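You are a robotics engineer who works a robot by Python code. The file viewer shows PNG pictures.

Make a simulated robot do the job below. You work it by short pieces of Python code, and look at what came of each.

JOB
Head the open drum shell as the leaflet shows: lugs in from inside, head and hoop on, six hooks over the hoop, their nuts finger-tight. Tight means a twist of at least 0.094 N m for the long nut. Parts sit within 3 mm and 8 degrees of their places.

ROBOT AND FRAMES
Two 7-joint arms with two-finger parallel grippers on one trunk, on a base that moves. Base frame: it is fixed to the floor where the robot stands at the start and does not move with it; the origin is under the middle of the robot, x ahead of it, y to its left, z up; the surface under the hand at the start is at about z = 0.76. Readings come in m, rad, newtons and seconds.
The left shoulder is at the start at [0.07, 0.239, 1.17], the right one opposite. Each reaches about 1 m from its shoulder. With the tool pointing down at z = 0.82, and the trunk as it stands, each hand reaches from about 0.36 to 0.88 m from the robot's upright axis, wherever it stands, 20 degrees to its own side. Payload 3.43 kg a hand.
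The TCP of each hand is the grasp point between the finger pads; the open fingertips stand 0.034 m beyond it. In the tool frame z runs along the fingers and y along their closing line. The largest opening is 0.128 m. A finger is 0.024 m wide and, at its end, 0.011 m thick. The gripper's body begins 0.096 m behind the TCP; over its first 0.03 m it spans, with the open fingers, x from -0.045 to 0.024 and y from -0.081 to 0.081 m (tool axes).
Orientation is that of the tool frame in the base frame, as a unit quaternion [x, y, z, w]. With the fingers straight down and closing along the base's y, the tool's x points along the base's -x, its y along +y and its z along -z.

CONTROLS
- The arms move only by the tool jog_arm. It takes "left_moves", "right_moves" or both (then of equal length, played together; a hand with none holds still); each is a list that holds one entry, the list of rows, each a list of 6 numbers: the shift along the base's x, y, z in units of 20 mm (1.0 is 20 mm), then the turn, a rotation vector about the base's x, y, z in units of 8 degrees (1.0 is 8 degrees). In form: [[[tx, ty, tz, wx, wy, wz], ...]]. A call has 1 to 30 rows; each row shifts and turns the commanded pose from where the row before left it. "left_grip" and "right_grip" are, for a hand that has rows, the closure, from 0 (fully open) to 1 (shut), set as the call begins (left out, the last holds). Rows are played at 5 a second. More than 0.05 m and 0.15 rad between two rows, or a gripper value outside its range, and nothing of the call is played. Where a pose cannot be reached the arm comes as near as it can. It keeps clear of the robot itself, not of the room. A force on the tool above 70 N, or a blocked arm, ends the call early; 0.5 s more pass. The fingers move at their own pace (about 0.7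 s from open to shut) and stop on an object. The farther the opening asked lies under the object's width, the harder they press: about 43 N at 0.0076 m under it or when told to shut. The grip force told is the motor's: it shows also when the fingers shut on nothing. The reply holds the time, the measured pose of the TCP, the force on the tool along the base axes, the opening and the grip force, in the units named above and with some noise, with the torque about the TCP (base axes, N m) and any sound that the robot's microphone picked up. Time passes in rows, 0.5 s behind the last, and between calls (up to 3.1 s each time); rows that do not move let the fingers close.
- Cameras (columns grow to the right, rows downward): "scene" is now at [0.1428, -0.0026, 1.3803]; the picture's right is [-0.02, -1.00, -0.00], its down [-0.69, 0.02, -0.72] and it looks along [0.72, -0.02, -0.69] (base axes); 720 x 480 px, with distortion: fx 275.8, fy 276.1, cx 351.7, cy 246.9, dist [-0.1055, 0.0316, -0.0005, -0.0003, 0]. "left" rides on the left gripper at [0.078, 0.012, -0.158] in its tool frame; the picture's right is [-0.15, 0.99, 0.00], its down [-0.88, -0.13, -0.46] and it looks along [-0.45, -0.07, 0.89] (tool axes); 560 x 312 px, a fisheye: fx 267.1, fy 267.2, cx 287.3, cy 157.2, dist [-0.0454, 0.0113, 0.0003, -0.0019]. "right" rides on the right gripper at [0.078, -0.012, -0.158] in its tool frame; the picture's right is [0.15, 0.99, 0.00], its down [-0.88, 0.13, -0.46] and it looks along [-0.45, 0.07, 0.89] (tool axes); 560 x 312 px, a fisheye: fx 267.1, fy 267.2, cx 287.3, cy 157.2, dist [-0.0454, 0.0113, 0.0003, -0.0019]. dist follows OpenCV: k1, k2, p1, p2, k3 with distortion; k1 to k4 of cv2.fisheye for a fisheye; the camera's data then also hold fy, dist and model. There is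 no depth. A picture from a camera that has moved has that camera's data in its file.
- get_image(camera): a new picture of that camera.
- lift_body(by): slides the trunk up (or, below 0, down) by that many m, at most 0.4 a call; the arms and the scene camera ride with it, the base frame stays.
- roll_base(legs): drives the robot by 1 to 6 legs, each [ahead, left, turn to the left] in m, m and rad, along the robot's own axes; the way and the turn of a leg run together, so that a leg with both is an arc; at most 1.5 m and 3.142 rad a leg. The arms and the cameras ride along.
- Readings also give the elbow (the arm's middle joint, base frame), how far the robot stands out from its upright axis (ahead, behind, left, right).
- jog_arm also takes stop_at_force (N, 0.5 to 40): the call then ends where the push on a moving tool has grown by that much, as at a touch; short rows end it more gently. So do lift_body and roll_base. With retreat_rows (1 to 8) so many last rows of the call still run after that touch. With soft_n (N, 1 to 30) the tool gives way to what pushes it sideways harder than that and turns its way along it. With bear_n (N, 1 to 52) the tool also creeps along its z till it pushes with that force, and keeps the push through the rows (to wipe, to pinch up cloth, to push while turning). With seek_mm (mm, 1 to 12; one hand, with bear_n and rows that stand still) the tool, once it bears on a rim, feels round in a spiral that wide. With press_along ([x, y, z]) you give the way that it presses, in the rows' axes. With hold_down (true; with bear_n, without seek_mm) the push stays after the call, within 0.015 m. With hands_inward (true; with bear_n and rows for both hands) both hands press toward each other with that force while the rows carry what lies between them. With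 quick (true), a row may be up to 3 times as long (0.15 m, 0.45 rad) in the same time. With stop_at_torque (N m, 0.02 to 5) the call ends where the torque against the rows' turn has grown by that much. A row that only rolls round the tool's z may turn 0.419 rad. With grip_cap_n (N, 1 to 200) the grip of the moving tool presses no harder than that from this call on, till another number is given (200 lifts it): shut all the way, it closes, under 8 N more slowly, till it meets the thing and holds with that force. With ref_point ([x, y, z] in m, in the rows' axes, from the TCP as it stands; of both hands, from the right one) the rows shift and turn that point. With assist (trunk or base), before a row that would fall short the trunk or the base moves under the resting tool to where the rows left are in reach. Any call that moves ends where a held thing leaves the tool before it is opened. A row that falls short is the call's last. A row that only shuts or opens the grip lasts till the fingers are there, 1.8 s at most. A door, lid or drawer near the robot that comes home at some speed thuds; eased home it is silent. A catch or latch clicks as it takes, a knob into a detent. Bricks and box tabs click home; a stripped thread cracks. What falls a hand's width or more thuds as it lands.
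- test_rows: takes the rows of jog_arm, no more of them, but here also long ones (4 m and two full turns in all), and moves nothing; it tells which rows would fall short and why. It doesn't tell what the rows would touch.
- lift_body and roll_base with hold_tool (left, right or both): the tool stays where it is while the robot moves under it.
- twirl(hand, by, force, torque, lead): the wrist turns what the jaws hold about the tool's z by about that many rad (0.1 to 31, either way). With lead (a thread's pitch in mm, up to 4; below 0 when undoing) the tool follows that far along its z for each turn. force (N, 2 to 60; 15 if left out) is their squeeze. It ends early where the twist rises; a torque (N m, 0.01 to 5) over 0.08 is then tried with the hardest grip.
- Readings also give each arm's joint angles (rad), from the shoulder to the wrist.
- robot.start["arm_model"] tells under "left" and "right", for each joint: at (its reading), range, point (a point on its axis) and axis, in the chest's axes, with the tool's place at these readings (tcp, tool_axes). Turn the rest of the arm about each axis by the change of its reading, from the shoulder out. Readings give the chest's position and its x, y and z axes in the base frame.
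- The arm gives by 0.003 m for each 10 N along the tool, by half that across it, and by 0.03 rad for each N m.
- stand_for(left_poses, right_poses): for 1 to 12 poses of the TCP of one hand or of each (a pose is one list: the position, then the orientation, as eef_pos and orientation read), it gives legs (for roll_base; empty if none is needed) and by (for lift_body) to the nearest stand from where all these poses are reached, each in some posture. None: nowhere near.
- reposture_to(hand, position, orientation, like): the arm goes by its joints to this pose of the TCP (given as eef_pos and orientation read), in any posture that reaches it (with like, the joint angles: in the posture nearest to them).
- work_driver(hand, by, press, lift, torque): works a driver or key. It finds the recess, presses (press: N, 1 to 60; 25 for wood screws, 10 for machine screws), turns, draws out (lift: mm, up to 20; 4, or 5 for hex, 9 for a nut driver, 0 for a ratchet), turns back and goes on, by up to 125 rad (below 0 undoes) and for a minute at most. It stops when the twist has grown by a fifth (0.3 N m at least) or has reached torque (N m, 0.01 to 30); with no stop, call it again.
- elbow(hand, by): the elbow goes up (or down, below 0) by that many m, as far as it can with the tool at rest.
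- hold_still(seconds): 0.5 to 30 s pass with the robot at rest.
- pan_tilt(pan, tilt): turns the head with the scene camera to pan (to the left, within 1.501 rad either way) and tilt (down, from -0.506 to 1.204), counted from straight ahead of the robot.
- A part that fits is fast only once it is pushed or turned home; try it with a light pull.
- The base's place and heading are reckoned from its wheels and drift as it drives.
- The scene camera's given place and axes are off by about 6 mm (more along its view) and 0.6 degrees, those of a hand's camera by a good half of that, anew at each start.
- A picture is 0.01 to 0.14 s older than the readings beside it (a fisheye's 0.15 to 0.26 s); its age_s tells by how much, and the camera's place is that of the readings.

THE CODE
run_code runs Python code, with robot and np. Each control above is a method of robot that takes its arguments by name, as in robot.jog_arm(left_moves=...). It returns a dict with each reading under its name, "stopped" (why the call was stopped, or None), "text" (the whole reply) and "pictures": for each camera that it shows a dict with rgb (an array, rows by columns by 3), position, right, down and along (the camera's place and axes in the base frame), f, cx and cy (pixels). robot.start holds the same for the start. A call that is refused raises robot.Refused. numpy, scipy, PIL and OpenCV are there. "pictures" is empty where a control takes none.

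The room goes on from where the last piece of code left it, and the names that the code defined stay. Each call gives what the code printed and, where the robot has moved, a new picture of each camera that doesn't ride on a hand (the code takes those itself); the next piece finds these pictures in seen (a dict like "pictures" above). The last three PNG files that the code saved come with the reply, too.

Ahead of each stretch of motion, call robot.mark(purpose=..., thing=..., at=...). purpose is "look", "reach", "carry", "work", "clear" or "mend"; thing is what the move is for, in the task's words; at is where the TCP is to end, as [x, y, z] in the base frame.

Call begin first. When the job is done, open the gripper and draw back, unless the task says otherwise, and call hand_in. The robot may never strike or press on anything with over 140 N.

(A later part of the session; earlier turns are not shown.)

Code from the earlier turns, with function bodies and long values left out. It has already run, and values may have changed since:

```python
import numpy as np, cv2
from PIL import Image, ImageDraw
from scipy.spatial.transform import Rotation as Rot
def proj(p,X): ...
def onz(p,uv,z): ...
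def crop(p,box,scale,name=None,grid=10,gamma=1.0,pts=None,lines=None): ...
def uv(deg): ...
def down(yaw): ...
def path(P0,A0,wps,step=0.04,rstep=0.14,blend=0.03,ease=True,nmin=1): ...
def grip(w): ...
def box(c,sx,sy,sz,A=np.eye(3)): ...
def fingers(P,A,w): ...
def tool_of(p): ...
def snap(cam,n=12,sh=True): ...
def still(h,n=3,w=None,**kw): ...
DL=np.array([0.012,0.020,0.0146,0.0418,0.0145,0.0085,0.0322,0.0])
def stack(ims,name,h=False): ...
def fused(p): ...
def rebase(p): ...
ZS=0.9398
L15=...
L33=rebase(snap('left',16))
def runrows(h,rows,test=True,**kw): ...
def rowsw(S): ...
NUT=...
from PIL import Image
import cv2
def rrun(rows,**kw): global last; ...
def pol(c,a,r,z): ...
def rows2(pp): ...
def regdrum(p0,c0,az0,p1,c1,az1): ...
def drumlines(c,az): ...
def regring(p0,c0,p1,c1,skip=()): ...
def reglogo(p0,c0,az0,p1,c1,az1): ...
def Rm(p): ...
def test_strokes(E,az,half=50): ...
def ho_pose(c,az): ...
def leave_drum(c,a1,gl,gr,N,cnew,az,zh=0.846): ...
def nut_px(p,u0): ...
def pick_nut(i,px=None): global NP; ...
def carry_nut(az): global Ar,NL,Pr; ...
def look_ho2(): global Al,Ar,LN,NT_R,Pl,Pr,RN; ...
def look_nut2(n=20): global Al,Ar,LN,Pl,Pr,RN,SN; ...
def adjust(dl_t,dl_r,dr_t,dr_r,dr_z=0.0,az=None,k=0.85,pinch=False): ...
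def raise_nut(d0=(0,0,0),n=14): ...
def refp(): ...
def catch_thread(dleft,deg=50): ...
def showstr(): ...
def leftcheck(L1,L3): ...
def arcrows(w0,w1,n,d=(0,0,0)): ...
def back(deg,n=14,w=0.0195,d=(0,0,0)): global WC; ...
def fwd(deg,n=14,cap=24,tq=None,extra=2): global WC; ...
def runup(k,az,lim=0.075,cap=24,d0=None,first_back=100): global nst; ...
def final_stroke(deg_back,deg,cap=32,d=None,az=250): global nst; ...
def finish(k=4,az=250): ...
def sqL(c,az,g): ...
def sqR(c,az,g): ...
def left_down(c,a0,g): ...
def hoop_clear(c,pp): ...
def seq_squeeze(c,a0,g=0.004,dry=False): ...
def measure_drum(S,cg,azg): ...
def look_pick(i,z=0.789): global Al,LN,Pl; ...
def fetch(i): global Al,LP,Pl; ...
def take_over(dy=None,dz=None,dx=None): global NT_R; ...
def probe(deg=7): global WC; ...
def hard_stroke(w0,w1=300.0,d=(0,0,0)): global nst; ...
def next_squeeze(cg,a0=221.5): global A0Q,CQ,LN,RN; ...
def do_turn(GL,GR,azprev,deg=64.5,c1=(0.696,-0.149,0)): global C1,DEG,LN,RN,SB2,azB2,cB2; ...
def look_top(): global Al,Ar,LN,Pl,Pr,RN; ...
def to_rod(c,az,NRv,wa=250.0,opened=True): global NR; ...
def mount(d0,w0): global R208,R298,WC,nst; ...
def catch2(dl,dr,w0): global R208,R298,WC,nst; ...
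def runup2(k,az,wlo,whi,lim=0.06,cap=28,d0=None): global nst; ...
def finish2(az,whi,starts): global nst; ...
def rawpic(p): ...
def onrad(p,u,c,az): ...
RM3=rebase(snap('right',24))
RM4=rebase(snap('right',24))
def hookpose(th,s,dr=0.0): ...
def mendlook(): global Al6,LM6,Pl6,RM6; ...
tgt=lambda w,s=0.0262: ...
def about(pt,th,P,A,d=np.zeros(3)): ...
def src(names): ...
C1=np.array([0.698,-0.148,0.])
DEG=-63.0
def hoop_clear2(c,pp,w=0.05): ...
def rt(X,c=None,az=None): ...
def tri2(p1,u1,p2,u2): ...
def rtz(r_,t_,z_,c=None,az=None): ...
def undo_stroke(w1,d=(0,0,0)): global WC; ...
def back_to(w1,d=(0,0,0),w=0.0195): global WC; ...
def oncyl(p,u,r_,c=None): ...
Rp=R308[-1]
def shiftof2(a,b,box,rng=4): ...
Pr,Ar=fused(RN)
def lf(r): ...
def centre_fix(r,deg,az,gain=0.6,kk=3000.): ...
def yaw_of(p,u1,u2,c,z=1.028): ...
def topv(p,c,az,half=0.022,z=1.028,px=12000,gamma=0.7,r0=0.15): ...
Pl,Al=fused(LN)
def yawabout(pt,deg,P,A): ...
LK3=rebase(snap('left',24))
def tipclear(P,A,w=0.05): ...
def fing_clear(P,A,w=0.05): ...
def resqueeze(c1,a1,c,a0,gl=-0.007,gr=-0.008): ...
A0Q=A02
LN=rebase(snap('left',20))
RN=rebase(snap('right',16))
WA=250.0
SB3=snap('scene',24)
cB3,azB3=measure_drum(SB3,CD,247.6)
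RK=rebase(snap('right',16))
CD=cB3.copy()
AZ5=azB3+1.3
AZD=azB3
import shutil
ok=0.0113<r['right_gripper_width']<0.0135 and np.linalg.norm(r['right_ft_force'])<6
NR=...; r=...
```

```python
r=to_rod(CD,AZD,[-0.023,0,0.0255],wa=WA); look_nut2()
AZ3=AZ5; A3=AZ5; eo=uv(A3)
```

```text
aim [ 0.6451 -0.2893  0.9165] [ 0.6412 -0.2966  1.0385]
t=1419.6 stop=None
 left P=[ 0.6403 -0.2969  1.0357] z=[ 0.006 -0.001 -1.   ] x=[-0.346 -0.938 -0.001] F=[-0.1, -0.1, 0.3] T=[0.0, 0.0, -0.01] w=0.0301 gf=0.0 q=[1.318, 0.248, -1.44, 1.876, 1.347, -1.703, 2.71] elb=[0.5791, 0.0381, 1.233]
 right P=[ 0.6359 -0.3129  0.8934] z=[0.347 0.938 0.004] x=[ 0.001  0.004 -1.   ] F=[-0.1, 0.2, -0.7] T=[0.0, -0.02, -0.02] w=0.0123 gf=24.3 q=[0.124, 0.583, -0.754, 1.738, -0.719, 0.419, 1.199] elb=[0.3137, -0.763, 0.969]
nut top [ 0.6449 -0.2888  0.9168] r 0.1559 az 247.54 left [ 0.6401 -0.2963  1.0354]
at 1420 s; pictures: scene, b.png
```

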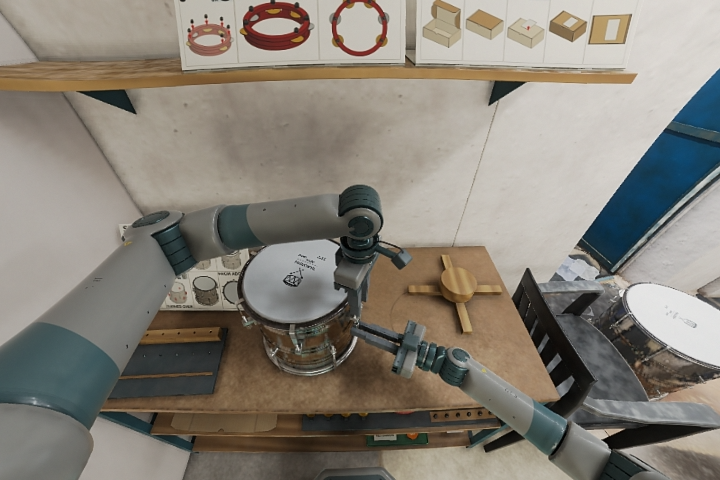

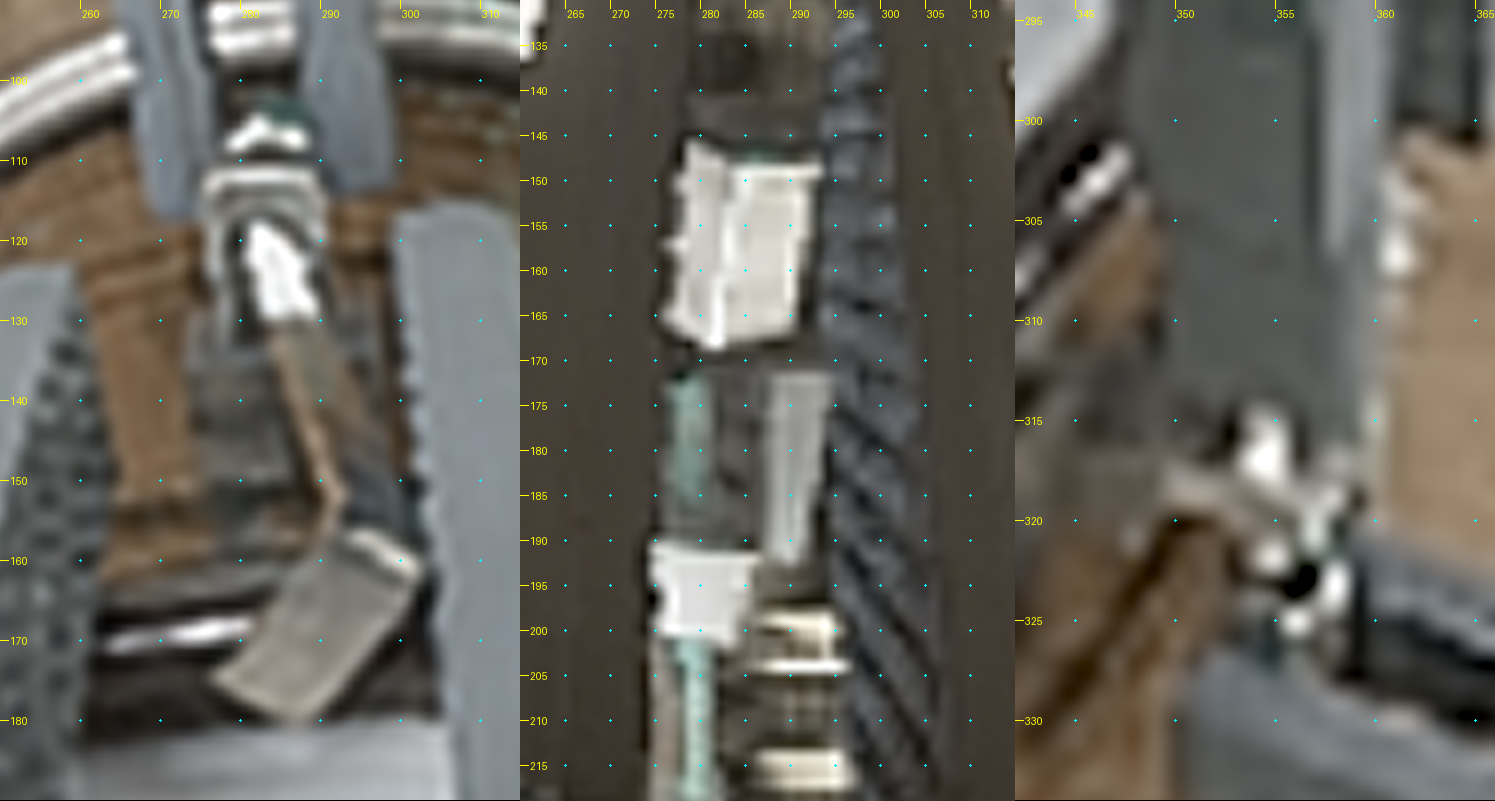

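```python
print('TCP',rt(Pl),'nut',rt(Pr+Ar@NR))
for nm_,u,z in [('bend right end',(302,161),1.027),('bend left end',(293.5,156.5),1.027),('tip left',(276.5,175),1.027),('tip right',(287.5,180.5),1.027),('hoop outer low',(270,162.5),1.015),('hoop highlight',(271,169.5),1.024),('lug edge',(283,110.6),0.944),('nut outer top corner',(282.5,104.3),0.9168),('rod at eye',(283,118),0.944)]:
    print(nm_,rt(onz(LN,np.array(u,float),z)))
for k,u,r_ in [('lug bottom front',(280.5,190.8),0.165),('lug top front',(279.3,201.3),0.165),('rod low',(279.3,175),0.156),('rod under lug',(278.7,184),0.156),('rod above',(279.5,210),0.156)]:
    print(k,rt(oncyl(RN,u,r_)))
stack([topv(LN,CD,AZ5),crop(LN,(250,140,320,190),10.5,grid=5,gamma=0.7,lines=fingers(Pl,Al,0.03))],'a.png',h=True)
crop(RN,(262,160,302,225),14,name='b.png',grid=5,gamma=0.6)
```

```text
TCP r 0.1647 t -0.0014 z 1.0354 nut r 0.1559 t 0.0001 z 0.9168
bend right end r 0.1520 t -0.0154 z 1.0270
bend left end r 0.1562 t -0.0097 z 1.0270
tip left r 0.1424 t 0.0042 z 1.0270
tip right r 0.1368 t -0.0033 z 1.0270
hoop outer low r 0.1469 t 0.0092 z 1.0150
hoop highlight r 0.1458 t 0.0080 z 1.0240
lug edge r 0.1656 t -0.0017 z 0.9440
nut outer top corner r 0.1645 t -0.0005 z 0.9168
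rod at eye r 0.1579 t -0.0008 z 0.9440
lug bottom front r 0.1650 t -0.0009 z 0.9354
lug top front r 0.1650 t -0.0014 z 0.9456
rod low r 0.1560 t 0.0011 z 0.9268
rod under lug r 0.1560 t 0.0004 z 0.9352
rod above r 0.1560 t -0.0039 z 0.9617
at 1420 s; pictures: a.png, b.png
```

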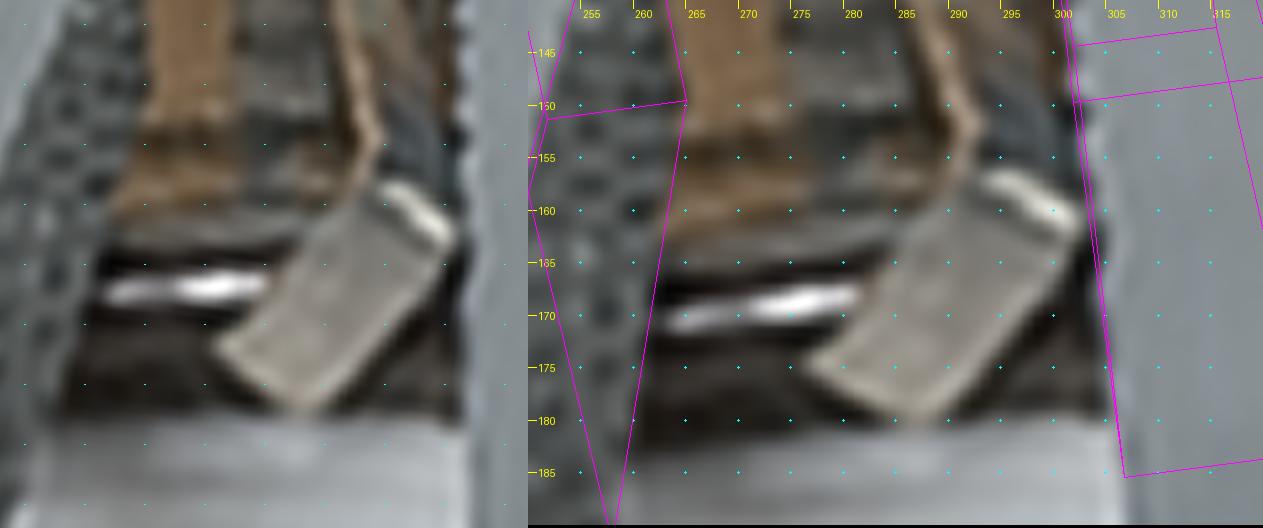

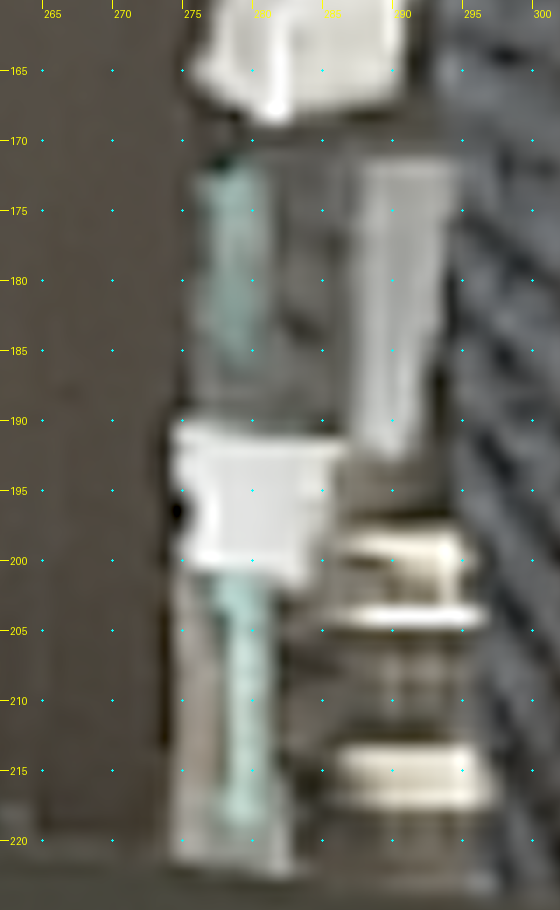

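```python
PT=rtz(0.1624,-0.0016,1.036); AT=down(245-180)
robot.mark(purpose='work',thing='hook',at=[float(v) for v in PT])
r=runrows('left',rows2(path(Pl,Al,[(PT,AT)],nmin=3)))
assert np.linalg.norm(r['left_ft_force'])<3
r=still('left',2,w=0.0,grip_cap_n=7); lf(r)
look_nut2()
```

```text
t=1420.6 stop=None
 left P=[ 0.6422 -0.2946  1.0356] z=[ 0.003 -0.001 -1.   ] x=[-0.421 -0.907 -0.001] F=[-0.4, 0.0, 0.5] T=[0.0, -0.03, 0.0] w=0.0301 gf=0.2 q=[1.323, 0.251, -1.443, 1.873, 1.354, -1.7, 2.628] elb=[0.5798, 0.0379, 1.2361]
t=1423.2 stop=None
 left P=[ 0.6394 -0.2967  1.0368] z=[-0.007 -0.004 -1.   ] x=[-0.425 -0.905  0.007] F=[-4.1, -8.6, 1.3] T=[-0.07, 0.01, 0.05] w=0.0044 gf=9.6 q=[1.321, 0.25, -1.44, 1.871, 1.361, -1.698, 2.623] elb=[0.5761, 0.0385, 1.2331]
      left r/t/z 3.3 -0.6 0.7 | right -0.0 -0.1 -0.2 | left at r 0.1653 t -0.0019 z 1.0368
nut top [ 0.6448 -0.2897  0.917 ] r 0.1567 az 247.66 left [ 0.6393 -0.2969  1.0363]
at 1423 s; pictures: scene, b.png
```

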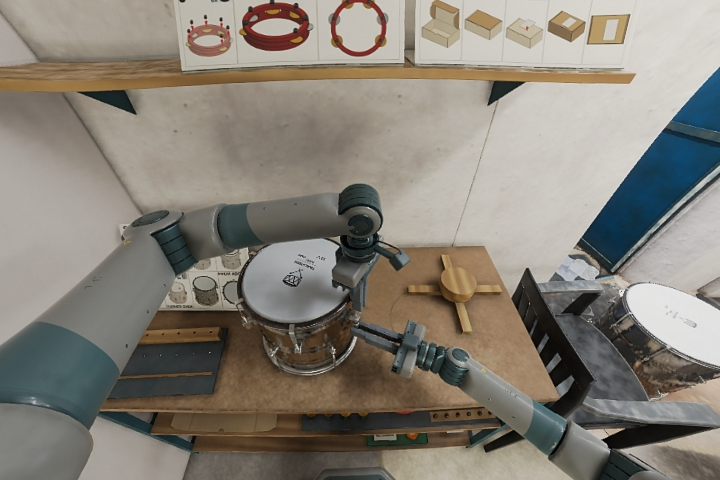

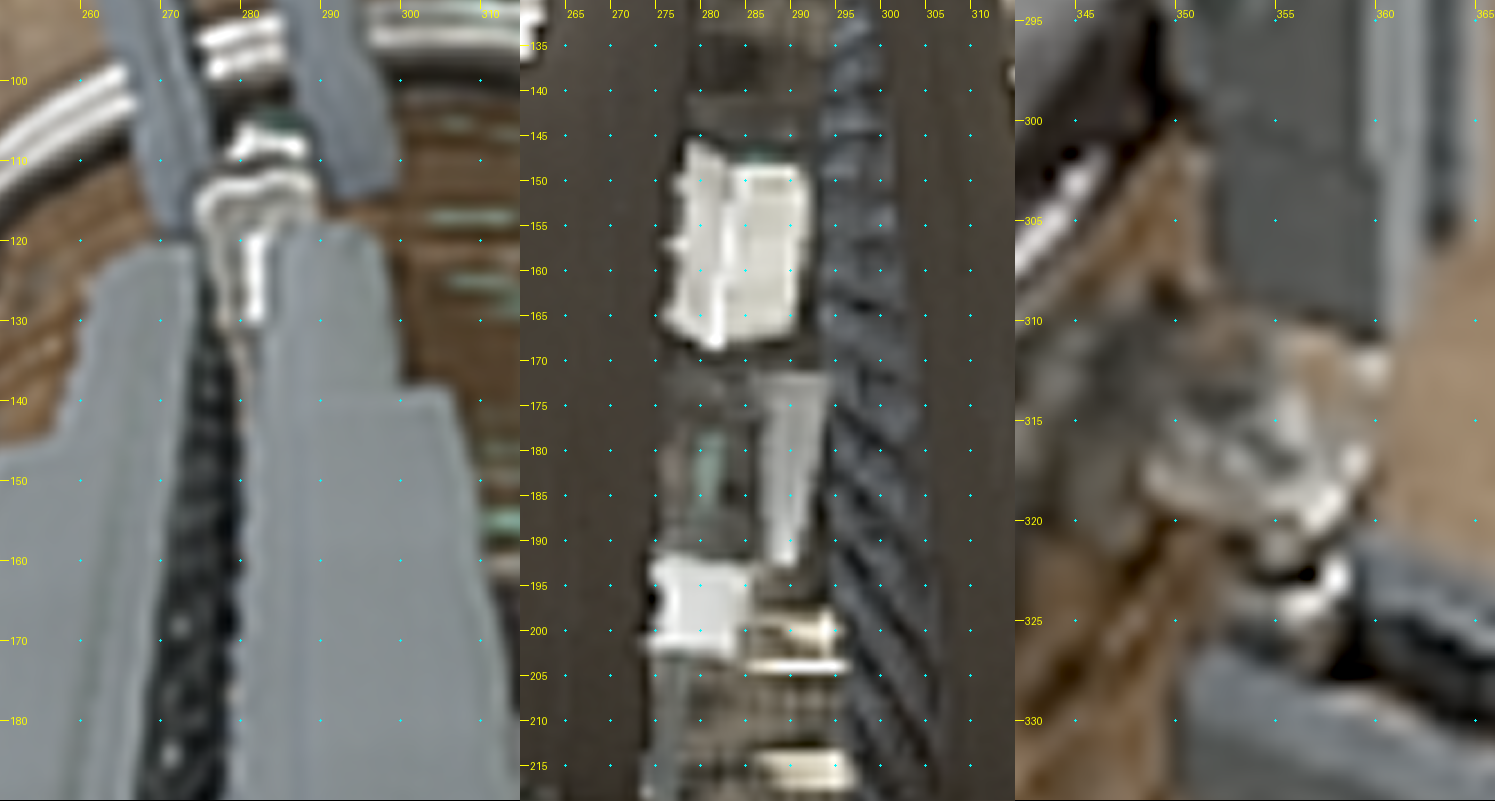

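```python
SN=snap('scene',40); LN=rebase(snap('left',30)); RN=rebase(snap('right',30))
crop(SN,(330,280,375,335),18,name='a.png',grid=5,gamma=0.8,lines=[[rtz(0.156,-0.001,0.93),rtz(0.156,-0.001,1.027),rtz(0.138,-0.001,1.027)]])
stack([crop(LN,(220,95,340,215),7,grid=10,gamma=0.6),crop(RN,(255,160,310,230),12,grid=5,gamma=0.6)],'b.png',h=True)
print(last['text'])
```

```text
clock: 1423.2
left_eef_pos: [0.6394, -0.2967, 1.0353]
left_orientation: [-0.536, 0.844, 0.0, -0.004]
left_ft_force: [-4.1, -8.6, 1.3]
left_mean force: [-1.82, -2.83, 0.67]
left_ft_torque: [-0.07, 0.01, 0.05]
left_gripper_width: 0.0044
left_gripper_force: 9.6
left_joint angles: [1.321, 0.25, -1.44, 1.871, 1.361, -1.698, 2.623]
left_elbow: [0.5761, 0.0385, 1.2331]
right_eef_pos: [0.6364, -0.3125, 0.8936]
right_orientation: [-0.402, 0.579, 0.406, 0.582]
right_ft_force: [0.0, 0.7, 0.5]
right_mean force: [-0.12, 0.05, -0.24]
right_ft_torque: [0.04, 0.02, 0.0]
right_gripper_width: 0.0123
right_gripper_force: 23.7
right_joint angles: [0.126, 0.583, -0.756, 1.737, -0.721, 0.417, 1.201]
right_elbow: [0.3137, -0.763, 0.969]
left joints allow a turn about the tool's z of: [5.585, -0.349]
trunk travel left (down, up): [-0.816, 0.124]
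robot x, y, heading: [0.1328, -0.3237, 0.101]
stands out: [0.577, 0.299, 0.373, 0.546]
chest position: [0.1339, -0.3255, 1.3339]
chest axes: [[0.9949, 0.1004, -0.0025], [-0.1004, 0.9949, 0.0019], [0.0027, -0.0016, 1.0]]
head pan, tilt: [-0.021, 0.761]
stops so far: 1, the hardest at 75 N
at 1423 s; pictures: a.png, b.png
```

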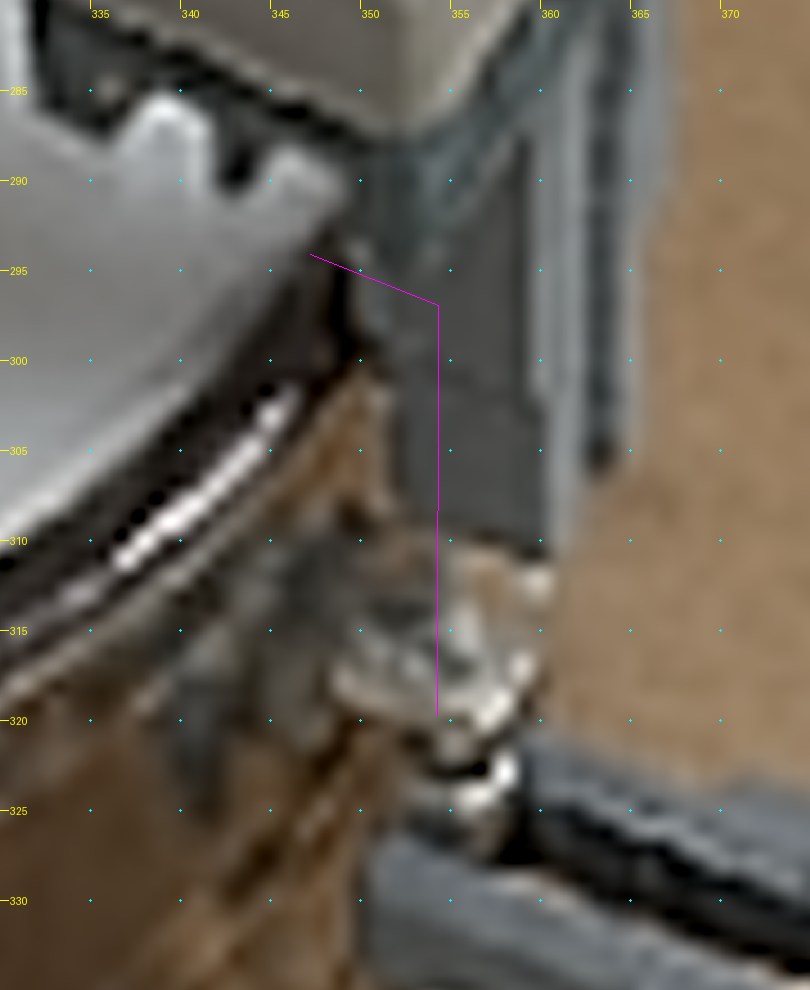

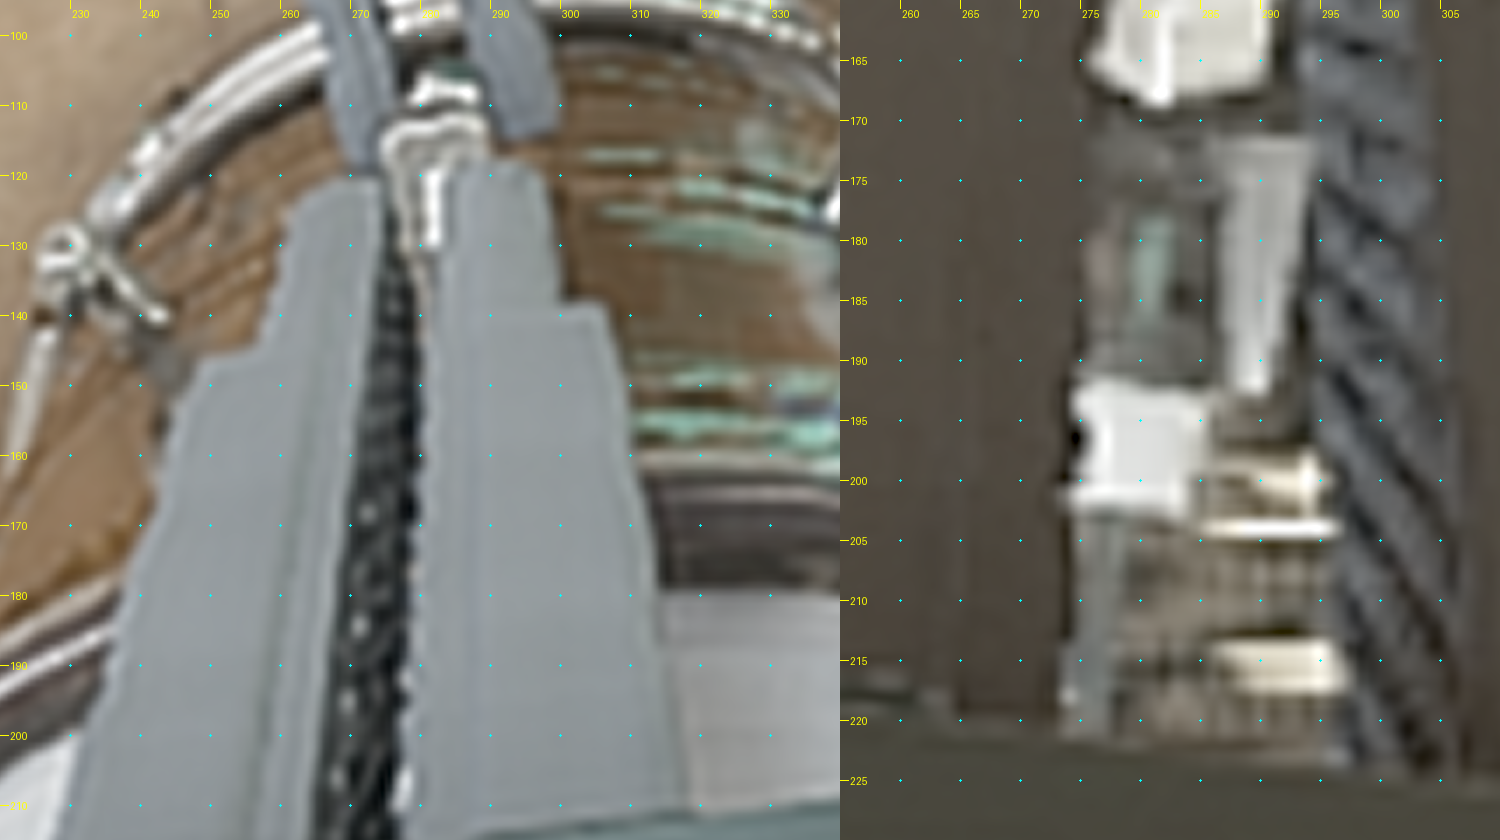

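```python
Pl,Al=fused(LN)
PT2=rtz(0.1624,-0.0016,1.069)
robot.mark(purpose='mend',thing='hook',at=[float(v) for v in PT2])
r=runrows('left',[[0.]*6]+rowsw([[0,0,v] for v in (0.006,0.010,0.010,0.007)])+[[0.]*6],left_grip=grip(0.036)); lf(r)
LN=rebase(snap('left',24)); RN=rebase(snap('right',16)); Pl,Al=fused(LN); print(rt(Pl))
stack([topv(LN,CD,AZ5,px=14000),crop(LN,(245,85,325,175),6.8,grid=5,gamma=0.7)],'b.png',h=True)
crop(RN,(262,160,302,225),10,name='a.png',grid=5,gamma=0.6)
```

```text
t=1426.2 stop=None
 left P=[ 0.6416 -0.2969  1.0688] z=[-0.002 -0.001 -1.   ] x=[-0.424 -0.906  0.002] F=[-0.7, -0.6, 0.6] T=[0.02, -0.01, 0.03] w=0.0360 gf=0.1 q=[1.365, 0.243, -1.401, 1.883, 1.412, -1.74, 2.642] elb=[0.581, 0.0361, 1.2534]
      left r/t/z 0.8 -0.4 0.6 | right 0.0 -0.1 -0.6 | left at r 0.1646 t 0.0002 z 1.0688
r 0.1645 t -0.0005 z 1.0686
at 1426 s; pictures: scene, b.png, a.png
```

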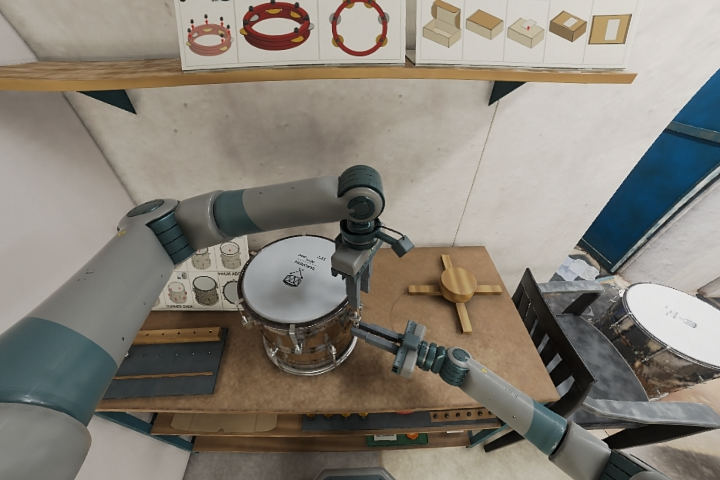

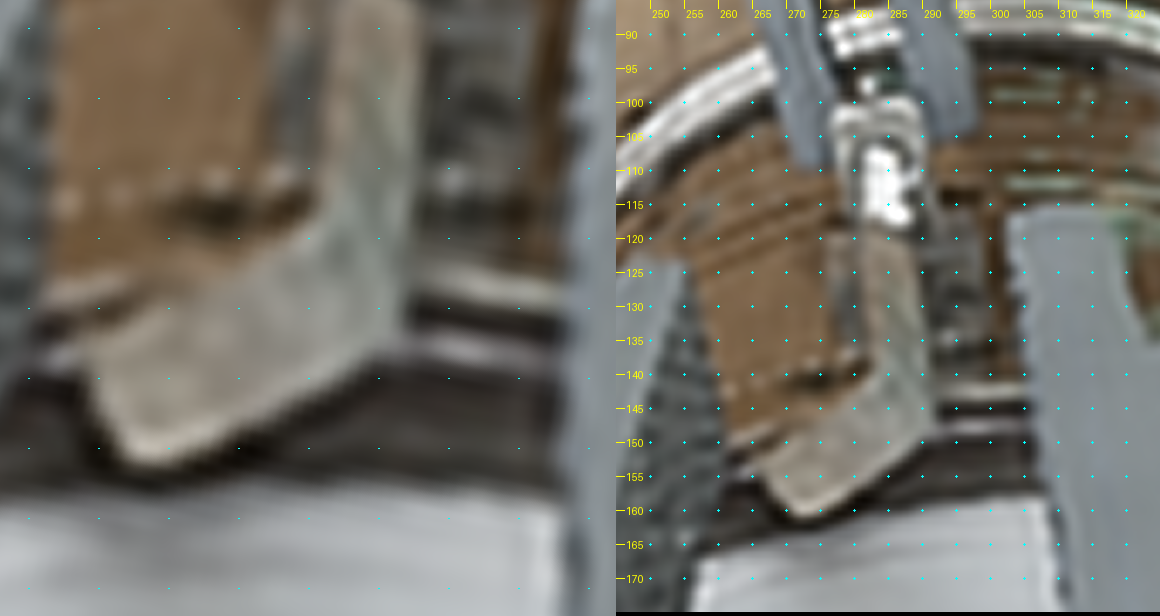

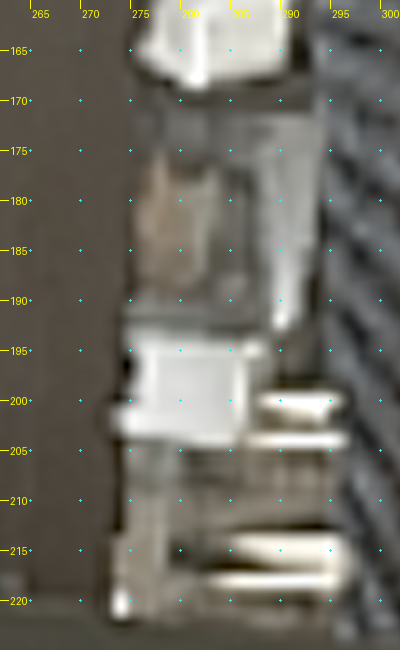

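```python
for nm_,u,z in [('strap outer end',(283,140),1.026),('strap inner end',(292,147.5),1.026),('tip a',(265.7,153),1.027),('tip b',(272.5,161.3),1.027),('hoop outer low',(298,141.2),1.015),('hoop highlight',(298,147.5),1.024),('lug edge',(283,99.3),0.944),('rod at eye',(283.5,106.5),0.944)]:
    print(nm_,rt(onz(LN,np.array(u,float),z)))
for k,u,r_ in [('lug bottom front',(281,193.3),0.165),('lug top front',(279.8,204.3),0.165)]:
    print(k,rt(oncyl(RN,u,r_)))
SN=snap('scene',20); print(regring(SB3,cB3,SN,CD,skip=[(225,330)]))
crop(RN,(130,60,440,230),3.5,name='a.png',grid=20,gamma=0.8)
stack([crop(LN,(262,88,305,130),14,grid=5,gamma=0.9),crop(LK3,(262,85,305,127),14,grid=5,gamma=0.9)],'b.png',h=True)
```

```text
strap outer end r 0.1554 t -0.0004 z 1.0260
strap inner end r 0.1473 t -0.0065 z 1.0260
tip a r 0.1470 t 0.0162 z 1.0270
tip b r 0.1381 t 0.0123 z 1.0270
hoop outer low r 0.1472 t -0.0120 z 1.0150
hoop highlight r 0.1454 t -0.0113 z 1.0240
lug edge r 0.1690 t -0.0019 z 0.9440
rod at eye r 0.1608 t -0.0008 z 0.9440
lug bottom front r 0.1650 t -0.0015 z 0.9381
lug top front r 0.1650 t -0.0021 z 0.9490
(array([ 0.7048, -0.1446,  0.    ]), np.float64(0.9792727905898523))
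at 1426 s; pictures: a.png, b.png
```

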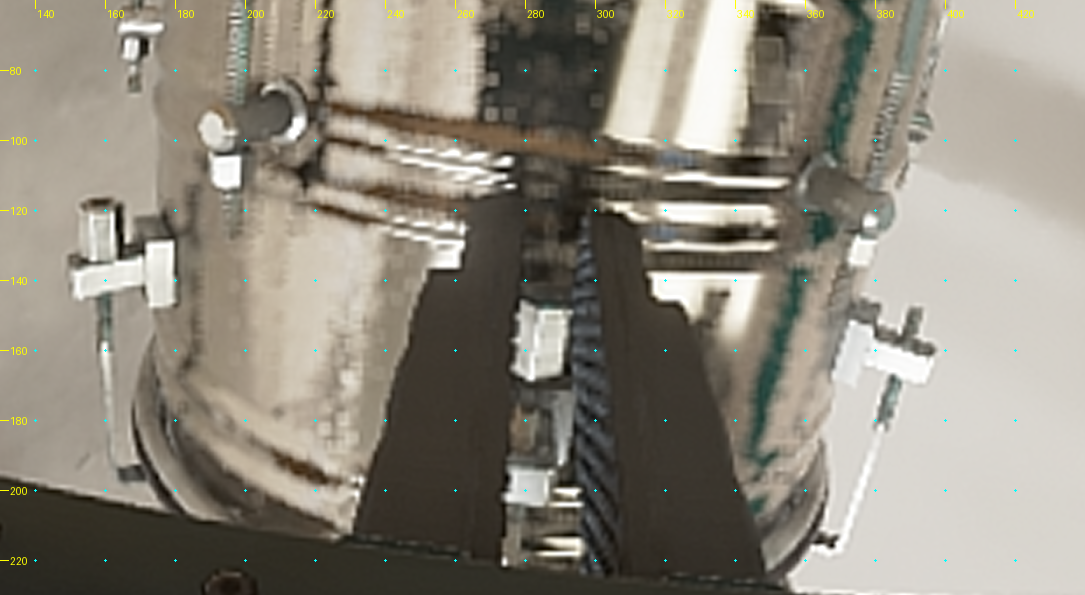

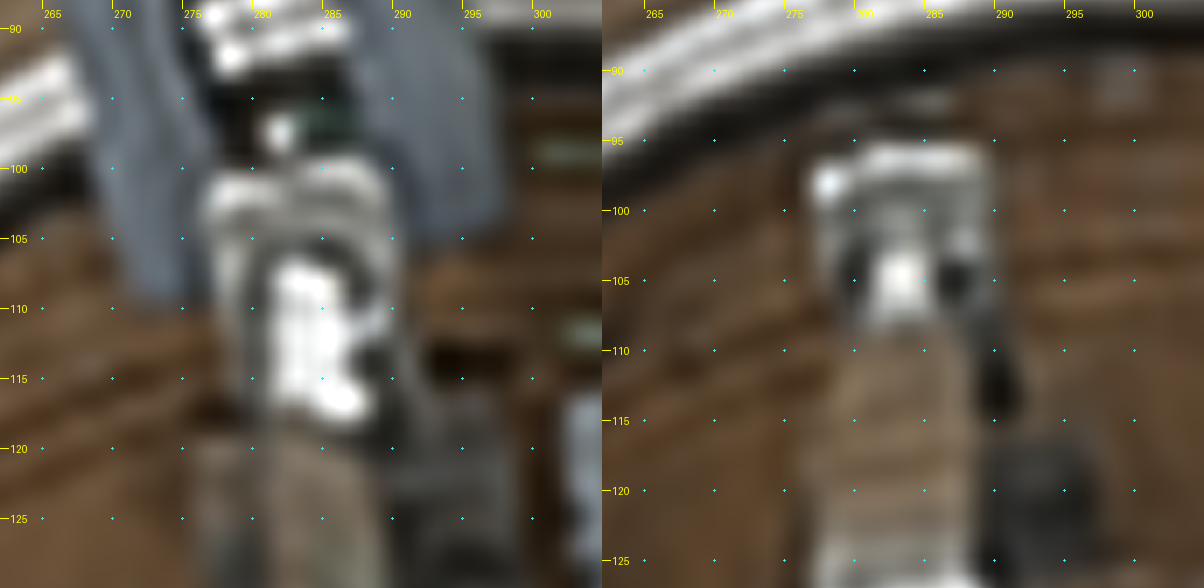

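```python
print(DL)
def socklug(c,az,dr=0.0,dz=0.0):
    A=Rot.from_euler('z',az,degrees=True).as_matrix()
    return box(pol(c,az,0.138,ZS+dz),0.010,0.027,0.022,A)+box(pol(c,az,(0.143+0.168+dr)/2,ZS+dz),0.025+dr,0.0145,0.0085,A)
stack([crop(LN,(265,90,305,140),15,grid=5,gamma=0.7,lines=socklug(CD,AZ5-0.6)),crop(LK3,(265,87,305,137),15,grid=5,gamma=0.7,lines=socklug(np.array([0.6897,-0.1360,0]),257.0))],'b.png',h=True)
for k in ('L14','L15','L16','L17','L18','L19','L20','L21','L22','L23','L24','L25','L26','L27','L28','L29','L33','L34','L35'):
    print(k,np.round(tool_of(rawpic(globals()[k]))[0],3),end='; ')
stack([stack_ for stack_ in [crop(globals()[k],(0,0,560,312),0.9,grid=100,gamma=0.8) for k in ('L12','L13','L14','L15')]],'a.png')
```

```text
[0.012  0.02   0.0146 0.0418 0.0145 0.0085 0.0322 0.    ]
L14 [ 0.869 -0.467  0.895]; L15 [ 0.691 -0.042  1.076]; L16 [ 0.691 -0.042  1.076]; L17 [ 0.901 -0.389  0.898]; L18 [ 0.913 -0.406  0.809]; L19 [ 0.906 -0.412  0.811]; L20 [ 0.84  -0.251  1.087]; L21 [0.742 0.006 1.087]; L22 [0.744 0.003 1.034]; L23 [0.751 0.019 1.056]; L24 [ 0.86  -0.456  0.868]; L25 [ 0.863 -0.465  0.807]; L26 [ 0.837 -0.434  0.915]; L27 [0.678 0.011 1.085]; L28 [0.683 0.013 1.051]; L29 [0.682 0.03  1.067]; L33 [ 0.591 -0.031  1.08 ]; L34 [ 0.587 -0.028  1.038]; L35 [ 0.567 -0.005  1.048];
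at 1426 s; pictures: b.png, a.png
```

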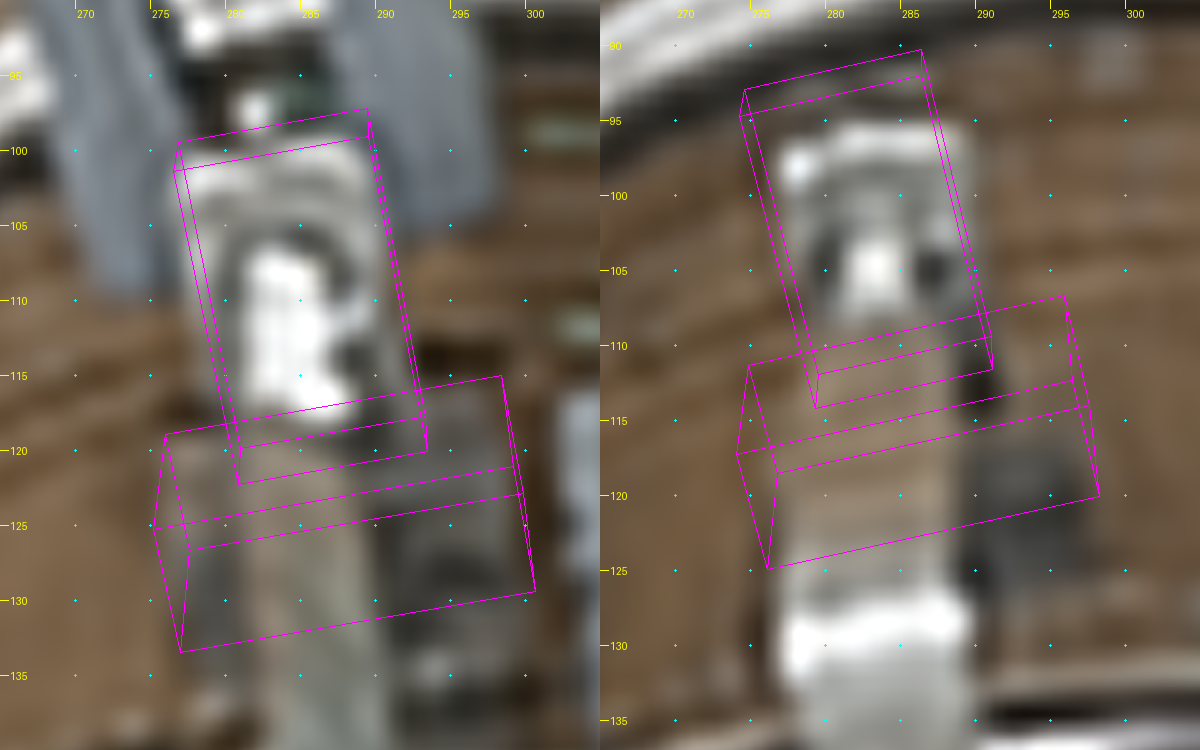

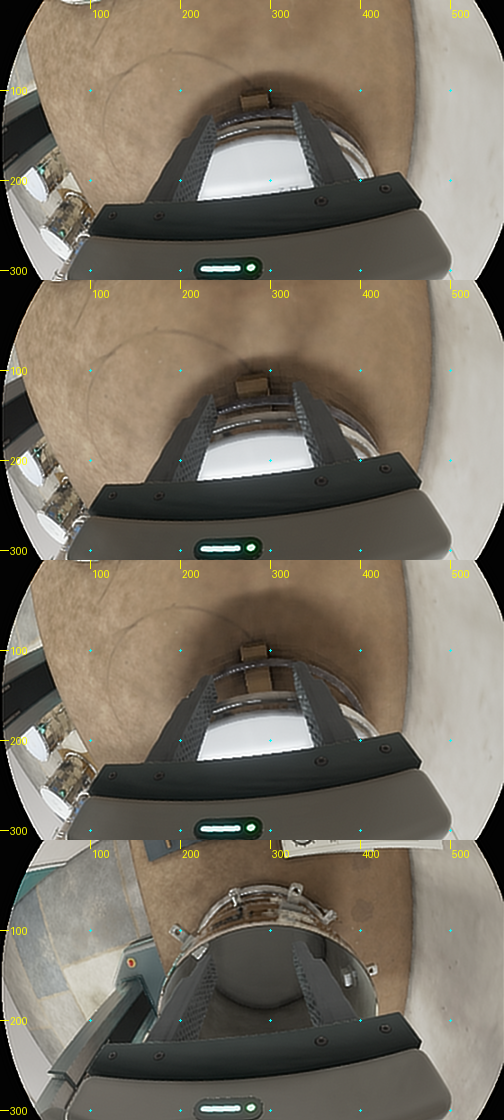

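```python
def sideview(p,c,az,r0=0.125,r1=0.18,z0=0.912,z1=0.965,toff=0.0,px=9000,gamma=0.8,lines=True,dr=0):
    """picture laid on the lug's radial plane: right is outward"""
    nx=int((r1-r0)*px); nz=int((z1-z0)*px); R_,Z_=np.meshgrid(r0+np.arange(nx)/px,z1-np.arange(nz)/px)
    X=np.r_[c[:2],0]+R_[...,None]*uv(az)+toff*uv(az+90)+Z_[...,None]*np.array([0,0,1.])
    U=proj(p,X.reshape(-1,3)).reshape(nz,nx,2).astype(np.float32)
    im=cv2.remap(np.array(p['rgb'],np.float32),U[...,0],U[...,1],cv2.INTER_CUBIC)
    im=Image.fromarray((255*np.clip(im/255,0,1)**gamma).astype(np.uint8)); d=ImageDraw.Draw(im)
    for rr in np.arange(np.ceil(r0/0.005)*0.005,r1,0.005):
        d.text(((rr-r0)*px-8,2),'%d'%round(rr*1000),fill=(255,255,0))
        for zz in np.arange(np.ceil(z0/0.005)*0.005,z1,0.005): d.ellipse([(rr-r0)*px-1,(z1-zz)*px-1,(rr-r0)*px+1,(z1-zz)*px+1],fill=(0,255,255))
    return im
def cropat(p,c,az,sc=13,h=(22,20),gamma=0.8,dr=0):
    u=proj(p,pol(c,az,0.152,0.94))[0]; return crop(p,(u[0]-h[0],u[1]-h[1],u[0]+h[0],u[1]+h[1]),sc,grid=5,gamma=gamma,lines=socklug(c,az,dr))
RN=rebase(snap('right',40))
c3=np.array([0.6885,-0.1365,0])
stack([cropat(RN,CD,AZ5-0.5+60),cropat(RN,CD,AZ5-0.5-60)],'a.png',h=True)
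stack([cropat(Rp,c3,257+60),cropat(Rp,c3,257-60)],'b.png',h=True)
```

```text
at 1426 s; pictures: a.png, b.png
```

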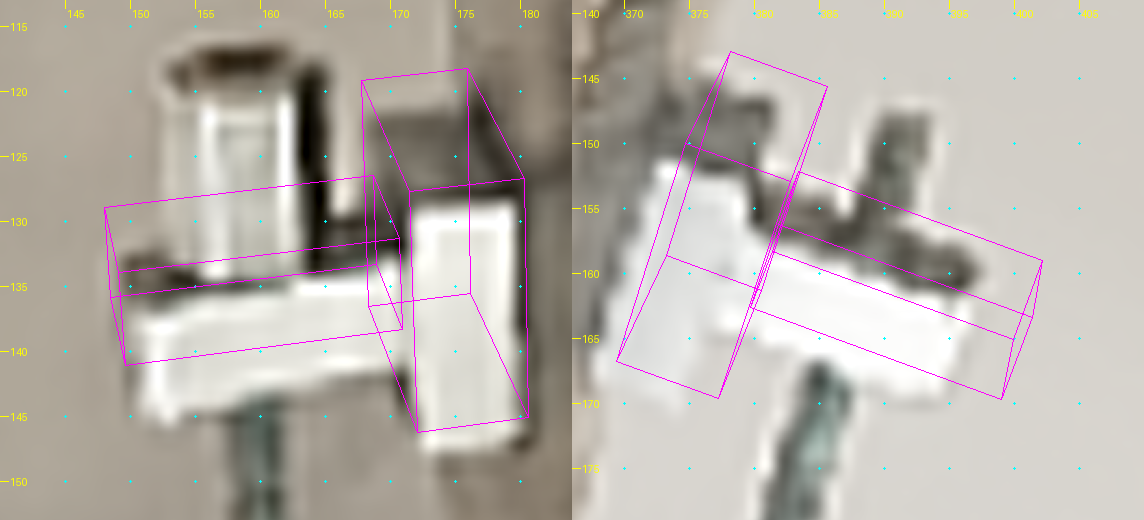

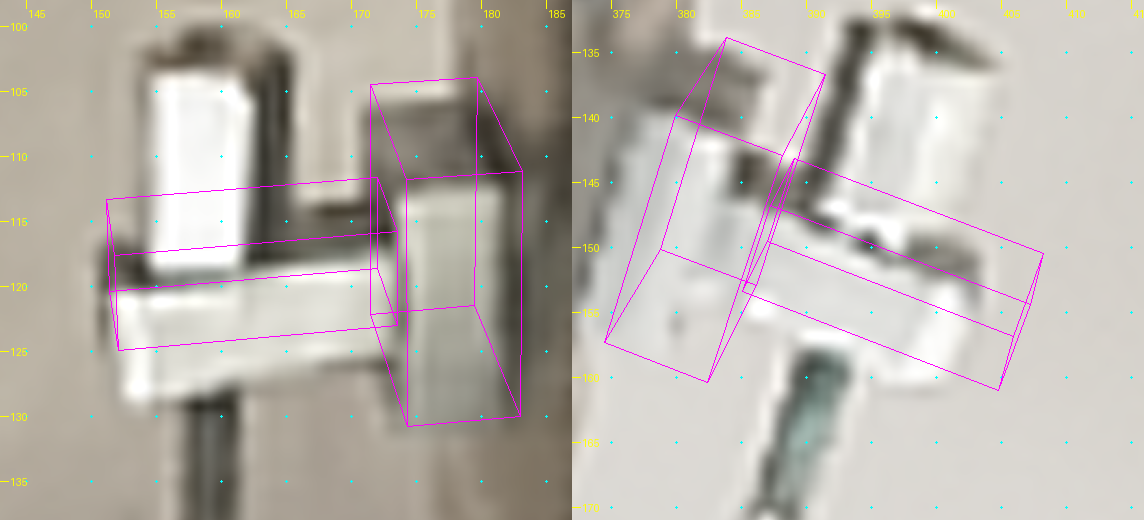

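```python
c3b=np.array([0.6897,-0.1360,0])
stack([topv(LN,CD,AZ5-0.6,half=0.025,z=0.951,px=11000,gamma=0.6),topv(LK3,c3b,257.0,half=0.025,z=0.951,px=11000,gamma=0.6)],'a.png',h=True)
print('lug3 edge',rt(onz(LK3,np.array([283,95.5]),0.946),c3b,257),'hoop hl',rt(onz(LK3,np.array([295,137.2]),1.024),c3b,257),'hoop hl',rt(onz(LK3,np.array([274,140.8]),1.024),c3b,257))
cM=np.array([0.6986,-0.1472,0])
stack([cropat(RM3,cM,307.3,sc=14,h=(20,16)),cropat(RM4,cM,307.3,sc=14,h=(20,16))],'b.png',h=True)
stack([cropat(RM3,cM,127.3,sc=14,h=(20,16)),cropat(RM3,cM,187.3,sc=9,h=(31,25))],'c.png',h=True)
```

```text
lug3 edge r 0.1653 t -0.0026 z 0.9460 hoop hl r 0.1447 t -0.0102 z 1.0240 hoop hl r 0.1456 t 0.0094 z 1.0240
at 1426 s; pictures: a.png, b.png, c.png
```

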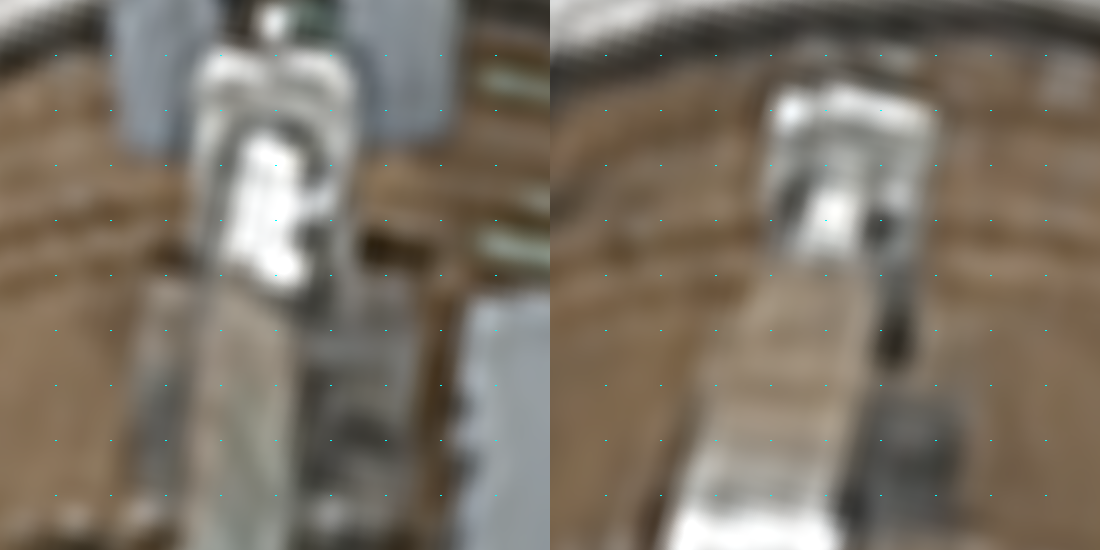

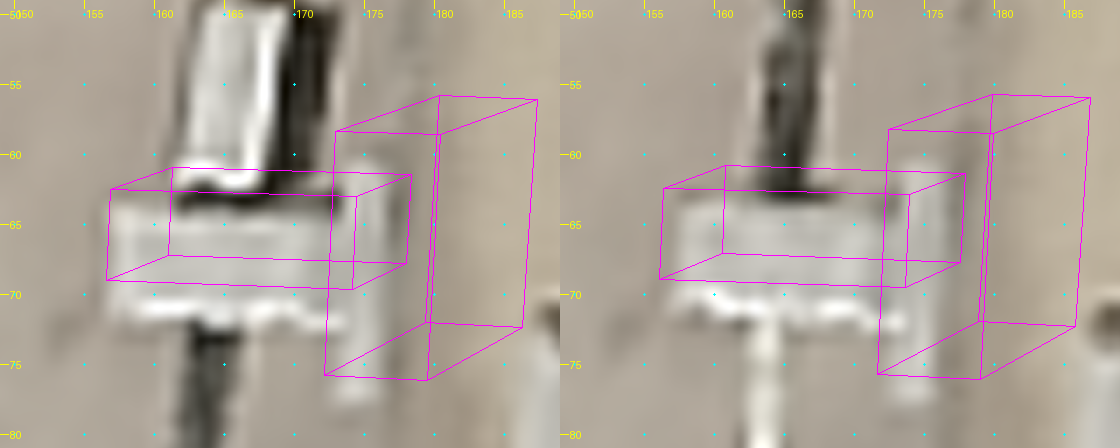

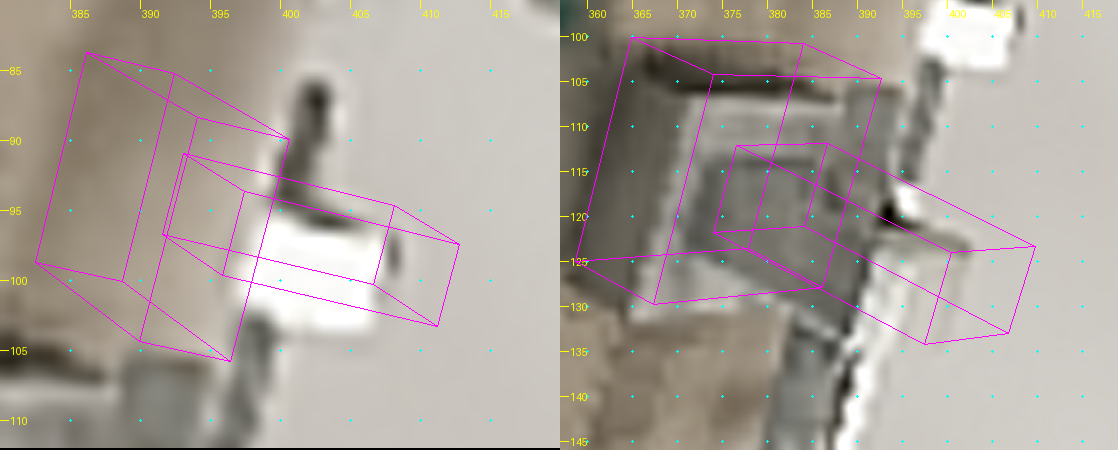

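```python
c0=np.array([0.6986,-0.1481,0])
def flat(p,c,az,z=0.951,half=0.025,px=7000,gamma=0.6): return topv(rawpic(p),c,az,half=half,z=z,px=px,gamma=gamma)
ims=[]
for k in ('L33','L34','L35','LH','LH2'):
    p=globals()[k]; P,A=tool_of(p); az=np.degrees(np.arctan2(*(P-c0)[1::-1]))%360; azl=12.8+60*round((az-12.8)/60); print(k,np.round(P,3),round(az,1),azl)
    ims.append(topv(p,c0,azl,half=0.025,z=0.951,px=6000,gamma=0.6))
stack(ims,'a.png',h=True)
stack([crop(L15,(140,20,420,200),3.2,grid=20,gamma=0.7),crop(L33,(140,40,420,220),3.2,grid=20,gamma=0.7)],'b.png')
```

```text
L33 [ 0.591 -0.031  1.08 ] 132.8 132.8
L34 [ 0.587 -0.028  1.038] 133.1 132.8
L35 [ 0.567 -0.005  1.048] 132.7 132.8
LH [ 0.811 -0.271  1.073] 312.4 312.8
LH2 [ 0.812 -0.271  1.039] 312.8 312.8
at 1426 s; pictures: a.png, b.png
```

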